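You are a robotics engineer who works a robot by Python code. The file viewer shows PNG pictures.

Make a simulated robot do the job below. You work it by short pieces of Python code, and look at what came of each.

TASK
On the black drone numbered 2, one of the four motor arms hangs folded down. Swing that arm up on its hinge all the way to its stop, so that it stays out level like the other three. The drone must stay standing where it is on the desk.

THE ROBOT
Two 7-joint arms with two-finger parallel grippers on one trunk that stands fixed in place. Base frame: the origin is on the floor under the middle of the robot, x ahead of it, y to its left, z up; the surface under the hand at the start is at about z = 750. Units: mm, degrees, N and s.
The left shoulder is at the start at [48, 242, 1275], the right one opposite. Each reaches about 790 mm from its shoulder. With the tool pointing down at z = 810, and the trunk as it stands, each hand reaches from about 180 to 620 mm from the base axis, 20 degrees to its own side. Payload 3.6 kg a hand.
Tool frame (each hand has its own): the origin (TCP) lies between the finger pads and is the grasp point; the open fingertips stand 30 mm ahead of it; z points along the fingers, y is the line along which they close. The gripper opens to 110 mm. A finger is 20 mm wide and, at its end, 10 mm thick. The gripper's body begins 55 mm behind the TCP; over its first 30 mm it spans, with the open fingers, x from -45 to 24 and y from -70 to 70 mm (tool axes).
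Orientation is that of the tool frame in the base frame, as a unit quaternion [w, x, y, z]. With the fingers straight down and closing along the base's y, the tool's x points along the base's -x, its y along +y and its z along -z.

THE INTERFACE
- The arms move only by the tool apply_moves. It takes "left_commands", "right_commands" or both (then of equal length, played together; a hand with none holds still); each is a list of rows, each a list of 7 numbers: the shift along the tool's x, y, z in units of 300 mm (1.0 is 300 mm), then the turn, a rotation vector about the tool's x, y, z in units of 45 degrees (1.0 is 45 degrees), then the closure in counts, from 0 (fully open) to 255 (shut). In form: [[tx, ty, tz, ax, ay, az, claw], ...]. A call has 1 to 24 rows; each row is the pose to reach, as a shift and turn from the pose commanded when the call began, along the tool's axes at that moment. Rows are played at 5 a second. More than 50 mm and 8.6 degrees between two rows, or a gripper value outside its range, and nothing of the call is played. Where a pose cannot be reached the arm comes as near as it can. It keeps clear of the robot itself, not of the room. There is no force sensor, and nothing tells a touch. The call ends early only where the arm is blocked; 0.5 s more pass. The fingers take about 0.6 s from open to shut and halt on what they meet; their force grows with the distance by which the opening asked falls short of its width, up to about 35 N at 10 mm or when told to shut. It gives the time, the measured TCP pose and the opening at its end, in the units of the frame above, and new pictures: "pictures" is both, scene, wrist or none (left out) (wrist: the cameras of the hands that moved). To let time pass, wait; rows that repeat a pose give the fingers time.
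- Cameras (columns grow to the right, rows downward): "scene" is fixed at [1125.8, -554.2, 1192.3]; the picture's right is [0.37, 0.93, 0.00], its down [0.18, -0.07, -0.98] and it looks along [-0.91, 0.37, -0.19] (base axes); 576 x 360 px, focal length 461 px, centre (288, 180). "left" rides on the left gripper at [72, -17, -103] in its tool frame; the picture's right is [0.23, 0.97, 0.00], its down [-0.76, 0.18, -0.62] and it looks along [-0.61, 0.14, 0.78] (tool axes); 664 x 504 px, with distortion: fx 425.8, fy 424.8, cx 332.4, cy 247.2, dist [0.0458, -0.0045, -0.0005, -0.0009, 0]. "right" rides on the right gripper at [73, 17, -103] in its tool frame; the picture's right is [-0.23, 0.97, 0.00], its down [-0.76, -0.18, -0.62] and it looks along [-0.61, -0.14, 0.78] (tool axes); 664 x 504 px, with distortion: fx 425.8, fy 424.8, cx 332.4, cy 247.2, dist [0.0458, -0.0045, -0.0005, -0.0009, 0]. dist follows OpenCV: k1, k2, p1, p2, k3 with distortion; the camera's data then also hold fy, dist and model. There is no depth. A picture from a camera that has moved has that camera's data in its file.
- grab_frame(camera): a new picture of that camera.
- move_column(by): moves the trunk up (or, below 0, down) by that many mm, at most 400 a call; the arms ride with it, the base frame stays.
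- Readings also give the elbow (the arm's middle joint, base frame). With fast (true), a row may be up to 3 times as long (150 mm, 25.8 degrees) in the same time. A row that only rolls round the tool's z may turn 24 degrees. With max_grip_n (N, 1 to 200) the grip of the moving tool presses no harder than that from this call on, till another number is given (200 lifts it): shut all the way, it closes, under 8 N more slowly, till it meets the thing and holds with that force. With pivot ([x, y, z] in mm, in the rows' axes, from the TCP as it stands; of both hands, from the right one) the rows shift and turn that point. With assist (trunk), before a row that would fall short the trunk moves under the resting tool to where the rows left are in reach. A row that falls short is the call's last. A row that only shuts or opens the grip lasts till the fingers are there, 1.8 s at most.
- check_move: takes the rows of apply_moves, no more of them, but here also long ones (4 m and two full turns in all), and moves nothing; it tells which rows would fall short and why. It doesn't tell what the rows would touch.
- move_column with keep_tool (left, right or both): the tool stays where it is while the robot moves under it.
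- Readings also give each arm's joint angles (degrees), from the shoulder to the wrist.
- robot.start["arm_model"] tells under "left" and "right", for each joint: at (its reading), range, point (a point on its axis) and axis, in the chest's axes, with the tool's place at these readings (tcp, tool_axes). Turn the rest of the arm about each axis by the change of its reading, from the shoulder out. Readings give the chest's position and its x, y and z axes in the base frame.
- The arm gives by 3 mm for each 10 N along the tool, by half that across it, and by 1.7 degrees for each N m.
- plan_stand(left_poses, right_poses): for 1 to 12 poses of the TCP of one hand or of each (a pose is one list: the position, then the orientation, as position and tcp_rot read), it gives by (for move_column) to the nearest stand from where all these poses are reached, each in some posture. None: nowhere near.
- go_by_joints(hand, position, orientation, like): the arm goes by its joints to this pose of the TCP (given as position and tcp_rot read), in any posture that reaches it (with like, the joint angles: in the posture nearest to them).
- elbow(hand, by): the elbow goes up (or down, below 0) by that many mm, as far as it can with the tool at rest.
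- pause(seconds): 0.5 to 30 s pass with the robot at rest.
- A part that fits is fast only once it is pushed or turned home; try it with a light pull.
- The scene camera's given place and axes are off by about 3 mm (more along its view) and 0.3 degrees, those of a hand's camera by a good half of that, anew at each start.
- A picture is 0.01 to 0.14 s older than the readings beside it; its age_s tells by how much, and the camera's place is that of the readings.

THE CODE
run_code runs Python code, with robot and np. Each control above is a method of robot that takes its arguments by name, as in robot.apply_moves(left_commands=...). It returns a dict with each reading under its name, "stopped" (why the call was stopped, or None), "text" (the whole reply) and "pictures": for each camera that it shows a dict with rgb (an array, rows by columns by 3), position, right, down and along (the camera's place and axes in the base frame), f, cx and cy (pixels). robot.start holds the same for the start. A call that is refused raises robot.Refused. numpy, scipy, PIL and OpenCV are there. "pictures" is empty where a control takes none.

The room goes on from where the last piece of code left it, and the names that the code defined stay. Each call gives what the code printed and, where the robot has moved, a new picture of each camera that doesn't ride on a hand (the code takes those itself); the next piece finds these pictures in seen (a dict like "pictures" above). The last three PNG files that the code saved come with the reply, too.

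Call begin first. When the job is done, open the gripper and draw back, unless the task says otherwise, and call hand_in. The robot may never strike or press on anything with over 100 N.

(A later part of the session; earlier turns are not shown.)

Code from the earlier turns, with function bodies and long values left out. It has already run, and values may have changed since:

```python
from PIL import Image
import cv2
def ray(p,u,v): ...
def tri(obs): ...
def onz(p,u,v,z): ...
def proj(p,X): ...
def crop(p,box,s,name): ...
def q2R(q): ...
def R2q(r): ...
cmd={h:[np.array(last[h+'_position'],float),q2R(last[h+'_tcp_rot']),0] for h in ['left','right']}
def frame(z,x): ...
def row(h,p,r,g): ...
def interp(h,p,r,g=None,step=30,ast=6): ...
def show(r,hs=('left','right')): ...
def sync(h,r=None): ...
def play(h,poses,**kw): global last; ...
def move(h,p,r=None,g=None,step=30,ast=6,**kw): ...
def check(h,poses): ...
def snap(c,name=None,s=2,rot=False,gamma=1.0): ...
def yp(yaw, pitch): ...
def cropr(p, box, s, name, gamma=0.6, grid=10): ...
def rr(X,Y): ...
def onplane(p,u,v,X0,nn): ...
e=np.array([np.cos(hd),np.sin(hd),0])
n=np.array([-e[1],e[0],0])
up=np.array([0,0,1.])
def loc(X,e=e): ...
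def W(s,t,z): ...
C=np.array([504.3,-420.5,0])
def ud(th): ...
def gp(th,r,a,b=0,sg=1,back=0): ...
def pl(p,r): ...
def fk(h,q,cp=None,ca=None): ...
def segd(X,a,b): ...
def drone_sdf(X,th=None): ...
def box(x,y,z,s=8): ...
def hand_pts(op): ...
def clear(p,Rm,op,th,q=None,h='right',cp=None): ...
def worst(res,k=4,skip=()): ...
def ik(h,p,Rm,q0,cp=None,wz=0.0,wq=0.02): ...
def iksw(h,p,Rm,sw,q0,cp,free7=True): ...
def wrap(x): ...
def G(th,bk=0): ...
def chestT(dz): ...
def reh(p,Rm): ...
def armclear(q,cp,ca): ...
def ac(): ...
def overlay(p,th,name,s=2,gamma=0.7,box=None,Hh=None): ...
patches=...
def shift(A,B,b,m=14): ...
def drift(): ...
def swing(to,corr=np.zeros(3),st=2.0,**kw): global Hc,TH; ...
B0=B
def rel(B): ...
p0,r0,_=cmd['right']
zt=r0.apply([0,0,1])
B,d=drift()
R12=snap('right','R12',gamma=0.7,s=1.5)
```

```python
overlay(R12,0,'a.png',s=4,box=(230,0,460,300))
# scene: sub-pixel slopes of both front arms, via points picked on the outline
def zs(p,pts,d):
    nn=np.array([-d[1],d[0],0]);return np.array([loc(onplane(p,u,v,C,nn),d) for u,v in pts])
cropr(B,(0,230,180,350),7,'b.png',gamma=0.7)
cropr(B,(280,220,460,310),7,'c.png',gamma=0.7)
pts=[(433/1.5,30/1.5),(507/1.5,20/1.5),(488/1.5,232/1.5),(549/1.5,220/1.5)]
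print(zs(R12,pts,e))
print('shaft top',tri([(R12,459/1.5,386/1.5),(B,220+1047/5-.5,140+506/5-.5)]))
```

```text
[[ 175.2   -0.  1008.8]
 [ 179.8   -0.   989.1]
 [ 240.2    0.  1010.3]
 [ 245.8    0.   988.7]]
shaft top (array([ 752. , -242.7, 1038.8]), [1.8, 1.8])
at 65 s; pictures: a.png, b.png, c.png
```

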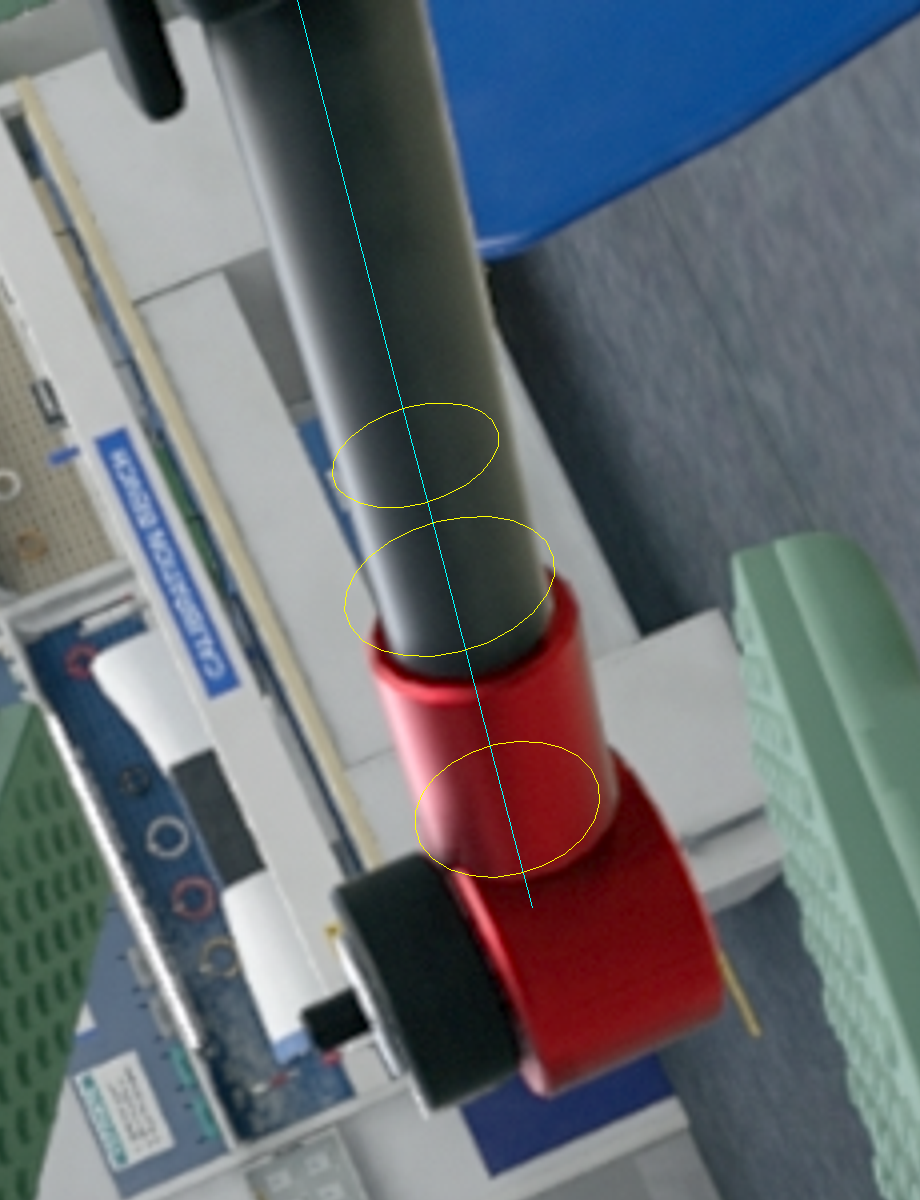

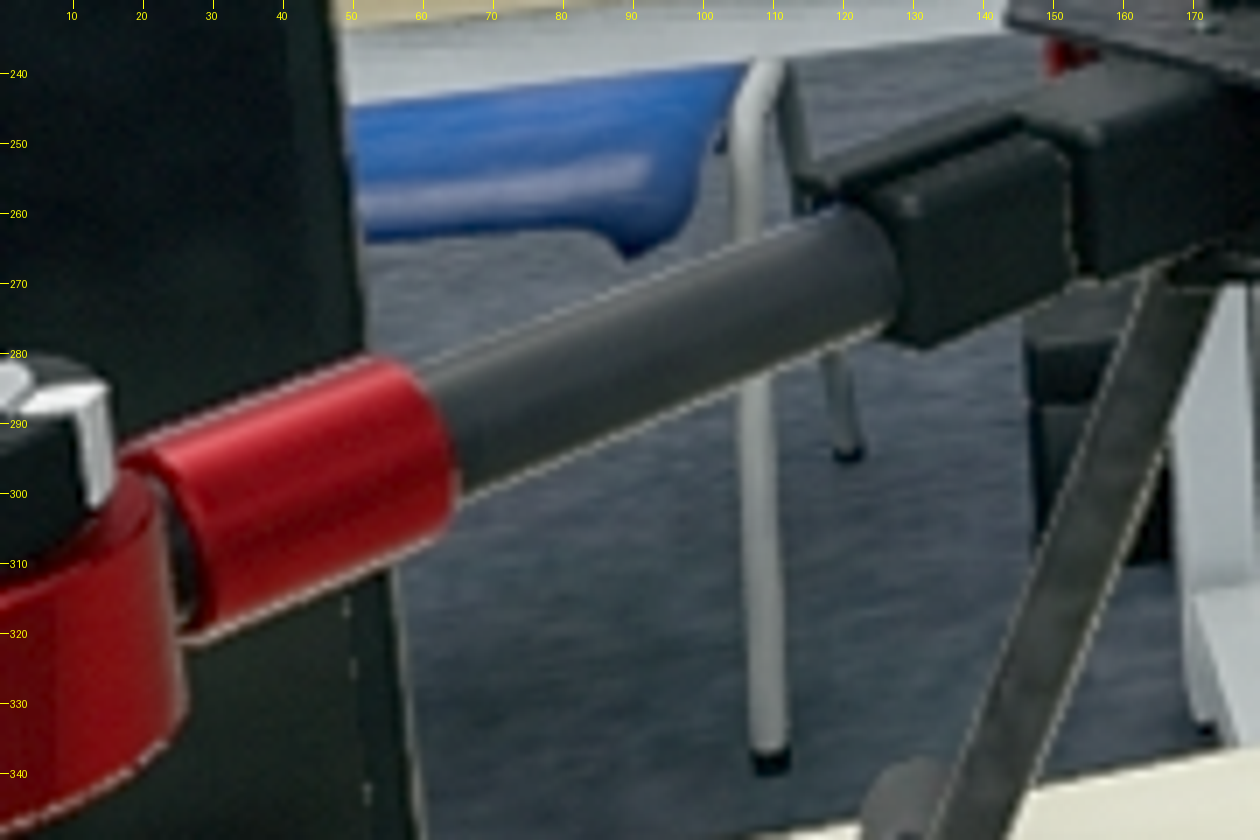

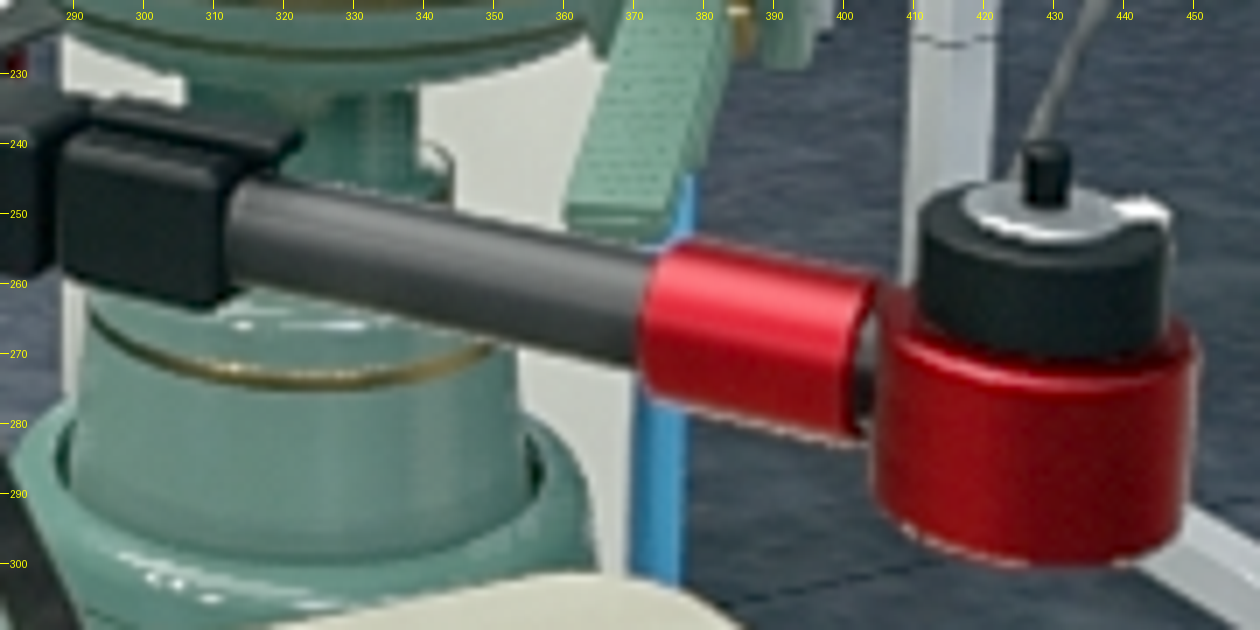

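```python
print('FR',zs(B,[(110,261.5),(116,279.5),(62,283),(68,299.5),(22,292),(29,320.5)],-n))
print('FL',zs(B,[(321,245),(318,261.5),(366,255),(364,270.5),(401,258.5),(398,282)],e))
p0,r0,_=cmd['right']
move('right',p0+[-30,15,140],r0,step=20);print(ac())
move('right',cmd['right'][0],r0,0,max_grip_n=200)
last=robot.pause(seconds=10)
B,d=drift();rel(B)
L5=snap('left','L5',rot=True,gamma=0.7)
Image.fromarray(B['rgb']).resize((1440,900),Image.BICUBIC).save('b.png')
```

```text
FR [[ 166.5   -0.  1005.5]
 [ 160.5   -0.   982.1]
 [ 223.6   -0.  1001.1]
 [ 219.    -0.   981.4]
 [ 262.9   -0.  1006.7]
 [ 259.6    0.   976.3]]
FL [[ 176.     0.  1008.6]
 [ 172.2    0.   986.8]
 [ 234.3    0.  1007.4]
 [ 232.5    0.   988.2]
 [ 275.2   -0.  1011.4]
 [ 273.1    0.   983.5]]
t 67.4 stopped None chest [40.8, 0.1, 1226.1]
  right [588.6, -218.2, 1170.6] err [1.4 2.2 2.9] rot err [-0.1  0.2 -0.1] open 58.1 q [107.0, 28.0, -102.5, 103.6, 87.8, -144.5, 79.1] elbow [344.2, -363.9, 1273.3]
[('top', 146), ('arms', 150)]
t 68.2 stopped None chest [40.7, 0.1, 1226.1]
  right [588.6, -218.7, 1170.8] err [1.4 1.7 3.1] rot err [-0.3  0.4 -0.1] open 109.9 q [107.1, 28.1, -102.5, 103.6, 87.8, -144.5, 79.0] elbow [344.2, -363.9, 1273.3]
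  drift px {'gps': (0.2, 0.0, 0.9), 'switch': (0.8, 0.2, 0.95), 'silver': (1.1, 0.2, 0.97), 'FRsleeve': (0.3, 1.1, 0.97), 'post': (0.7, 0.2, 0.93), 'foot': (1.0, -0.2, 0.99), 'NLmotor': (1.2, 0.3, 0.94), 'bind': (0.9, 0.1, 0.96), 'Lleg': (0.9, 0.2, 0.87)}
  motor (1.3, 2.0, 0.94) block (1.0, 0.7, 0.97) bind (0.9, 0.3, 0.89) switch (0.9, 0.5, 0.91)
at 78 s; pictures: scene, L5.png, b.png
```

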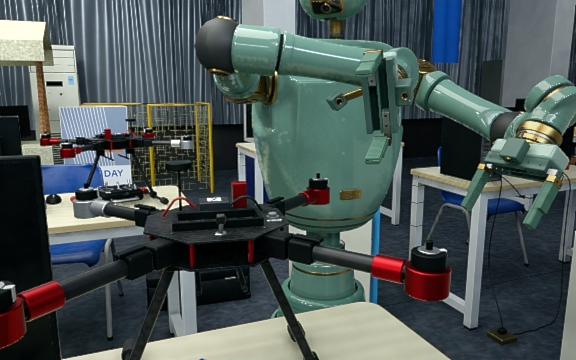

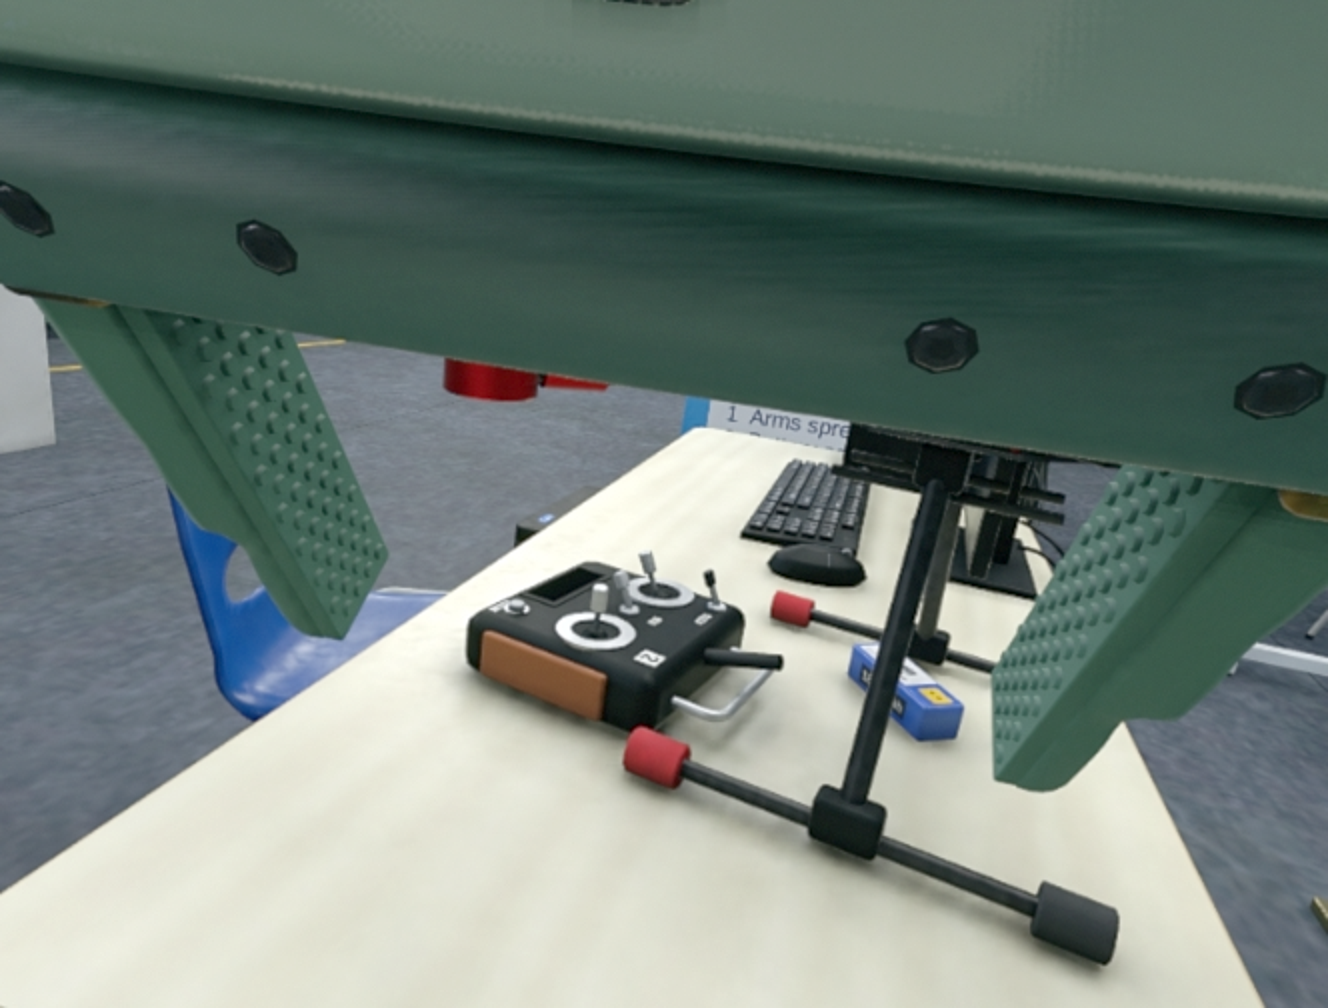

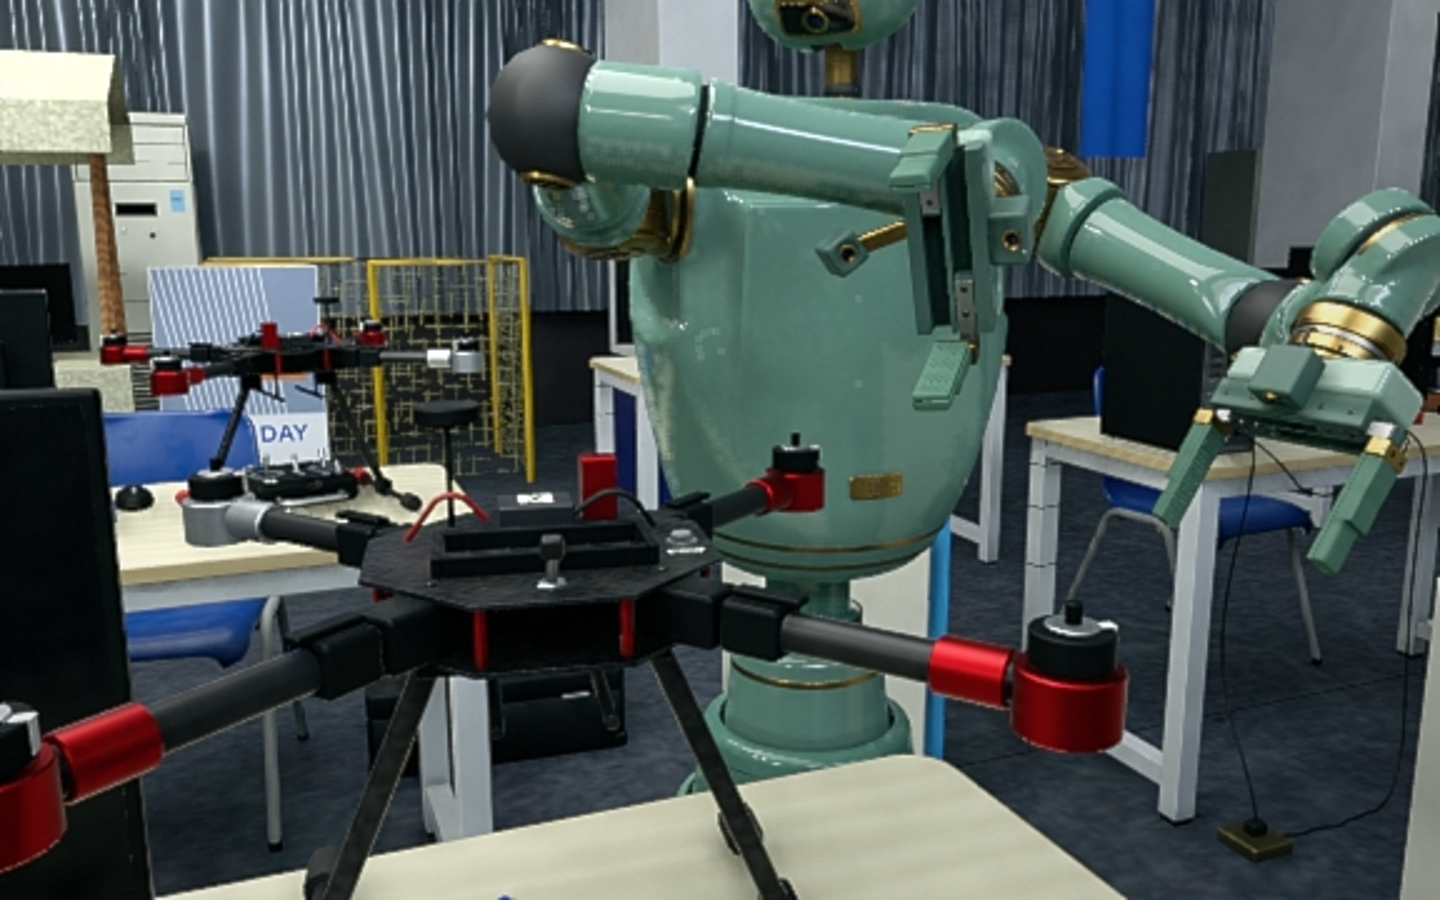

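```python
tg=interp('left',[565,0,1045],yp(-68,48))
r=check('left',tg)
if 'every row' in r['text']:
    play('left',tg)
L6=snap('left','L6',rot=True,gamma=0.7)
overlay(L6,0,'a.png',s=4,gamma=0.55,box=(180,110,480,290),Hh=W(135,0,1000))
Image.open('a.png').rotate(180).save('a.png')
B,d=drift();rel(B)
```

```text
every row is in reach
t 79.5 stopped None chest [40.8, 0.1, 1226.1]
  left [566.6, -0.0, 1044.1] err [ 1.6 -0.  -0.9] rot err [-0.1 -0.4 -0.1] open 110.0 q [61.9, 18.9, -47.9, 89.5, 90.7, -80.4, 5.0] elbow [318.3, 319.9, 1068.3]
  drift px {'gps': (0.2, 0.1, 0.9), 'switch': (0.8, 0.2, 0.95), 'silver': (1.1, 0.2, 0.97), 'FRsleeve': (0.2, 1.1, 0.97), 'post': (0.7, 0.1, 0.93), 'foot': (1.0, -0.2, 1.0), 'NLmotor': (1.2, 0.3, 0.94), 'bind': (0.9, 0.1, 0.96), 'Lleg': (0.9, 0.2, 0.86)}
  motor (1.3, 2.0, 0.94) block (1.0, 0.7, 0.97) bind (0.9, 0.3, 0.89) switch (0.9, 0.5, 0.91)
at 79 s; pictures: scene, L6.png, a.png
```

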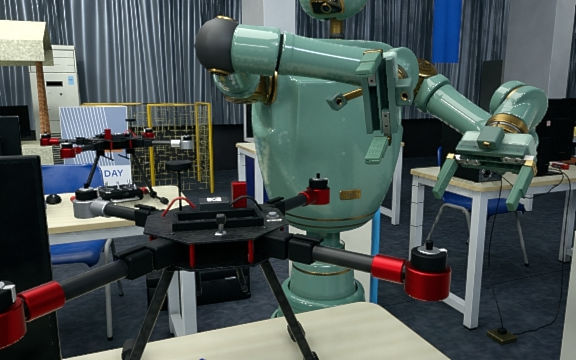

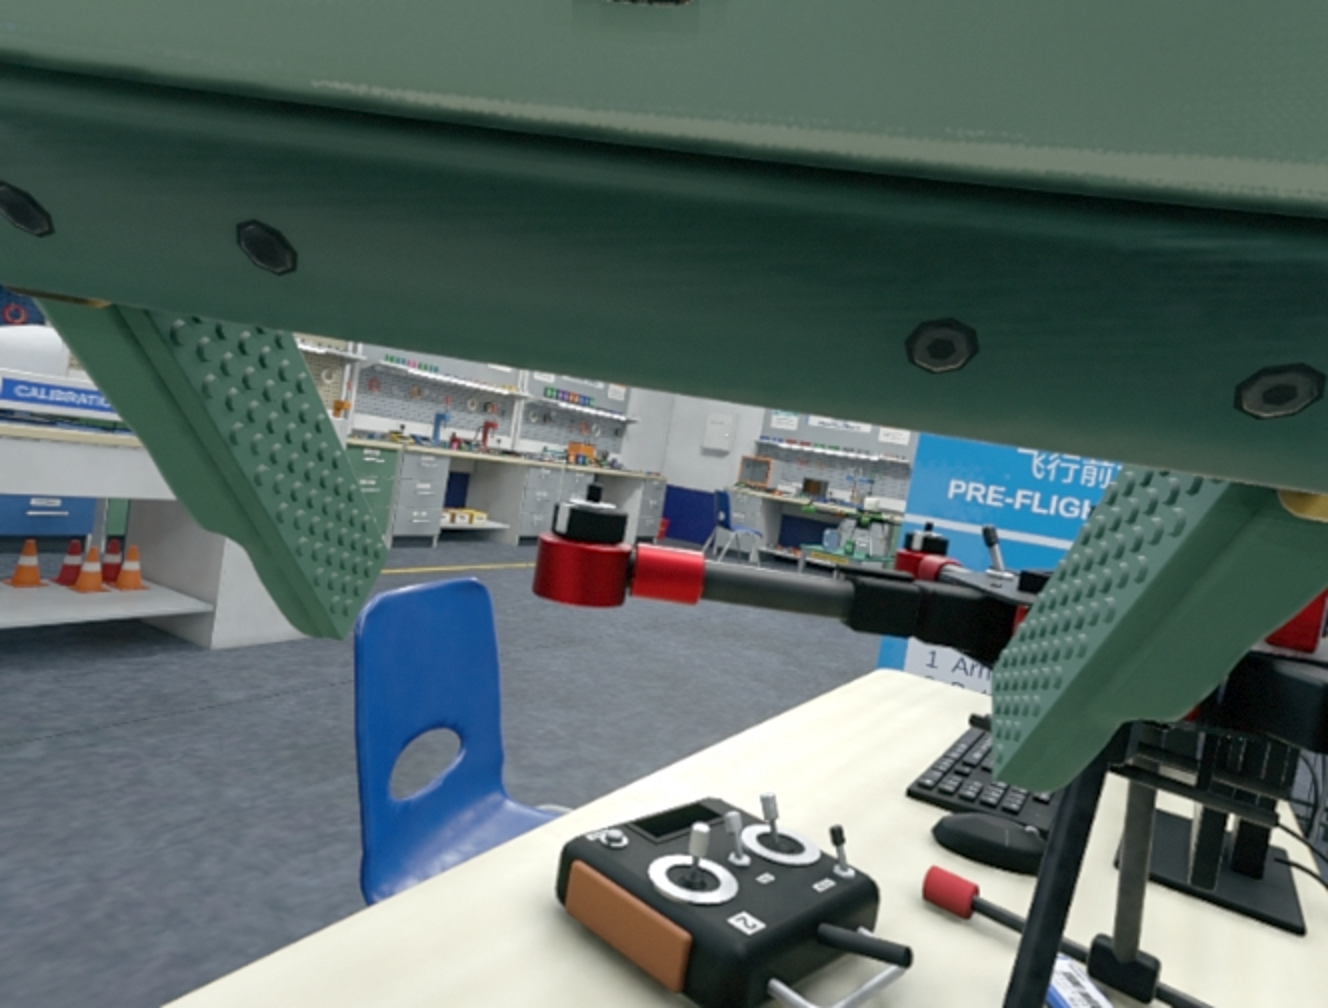

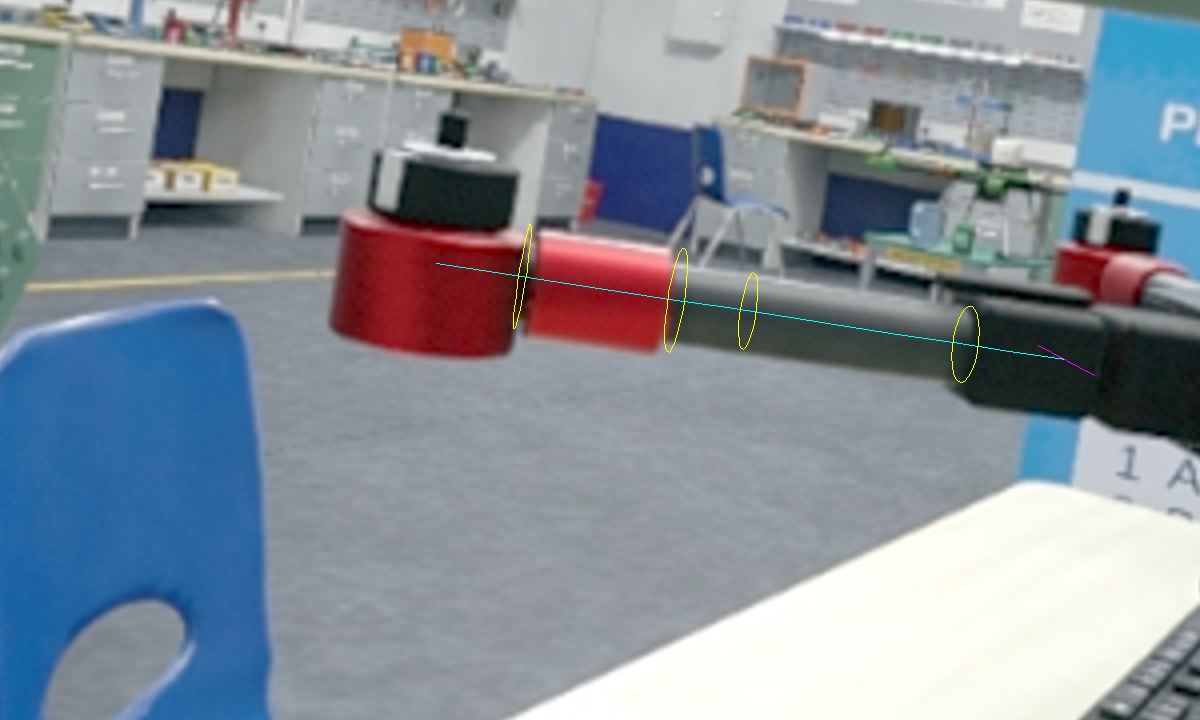

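```python
from scipy.ndimage import map_coordinates
def rect(p,d,s0,s1,z0,z1,res=0.2,t=0):
    nn=np.array([-d[1],d[0],0])
    ss=np.arange(s0,s1,res);zz=np.arange(z1,z0,-res)
    X=C+t*nn+ss[None,:,None]*d+zz[:,None,None]*up
    uv=proj(p,X.reshape(-1,3)).reshape(len(zz),len(ss),2).astype(np.float32)
    return cv2.remap(p['rgb'],uv[...,0],uv[...,1],cv2.INTER_CUBIC),ss,zz
ims=[]
for p_ in [L6,R12,B]:
    im,ss,zz=rect(p_,e,90,340,970,1045)
    im=(255*(im/255.)**0.6).astype(np.uint8).copy()
    for z in [980,990,1000,1010,1020]:
        im[int((1045-z)/0.2),::4]=(255,255,0)
    ims.append(im)
Image.fromarray(np.vstack(ims)).save('a.png')
```

```text
at 79 s; pictures: a.png
```

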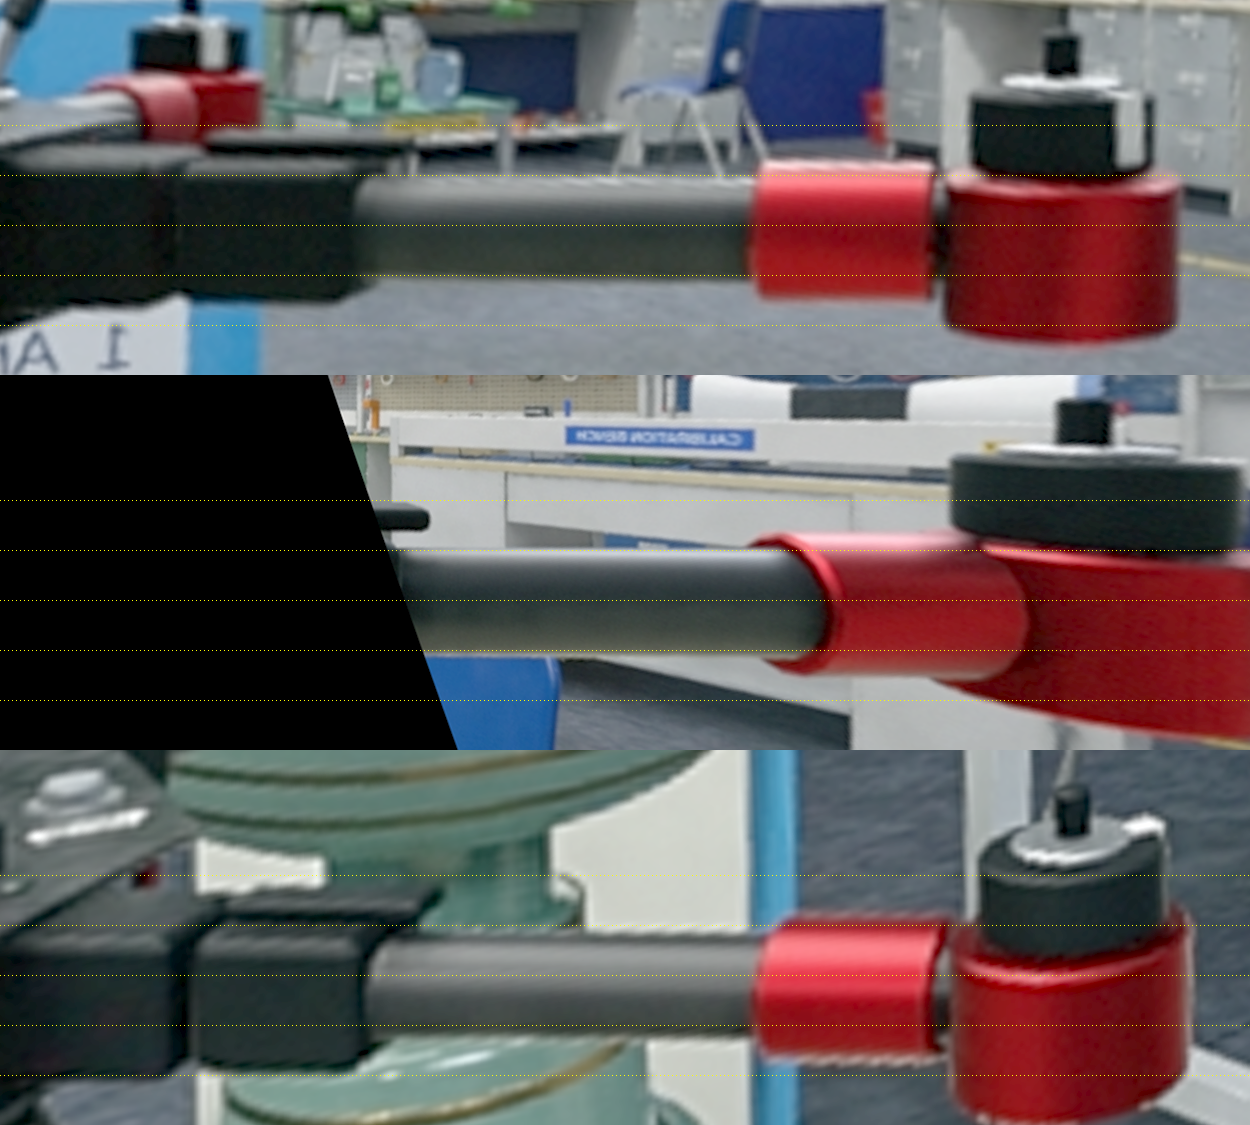

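Request:
hand_in()

```text
Handed in.
```

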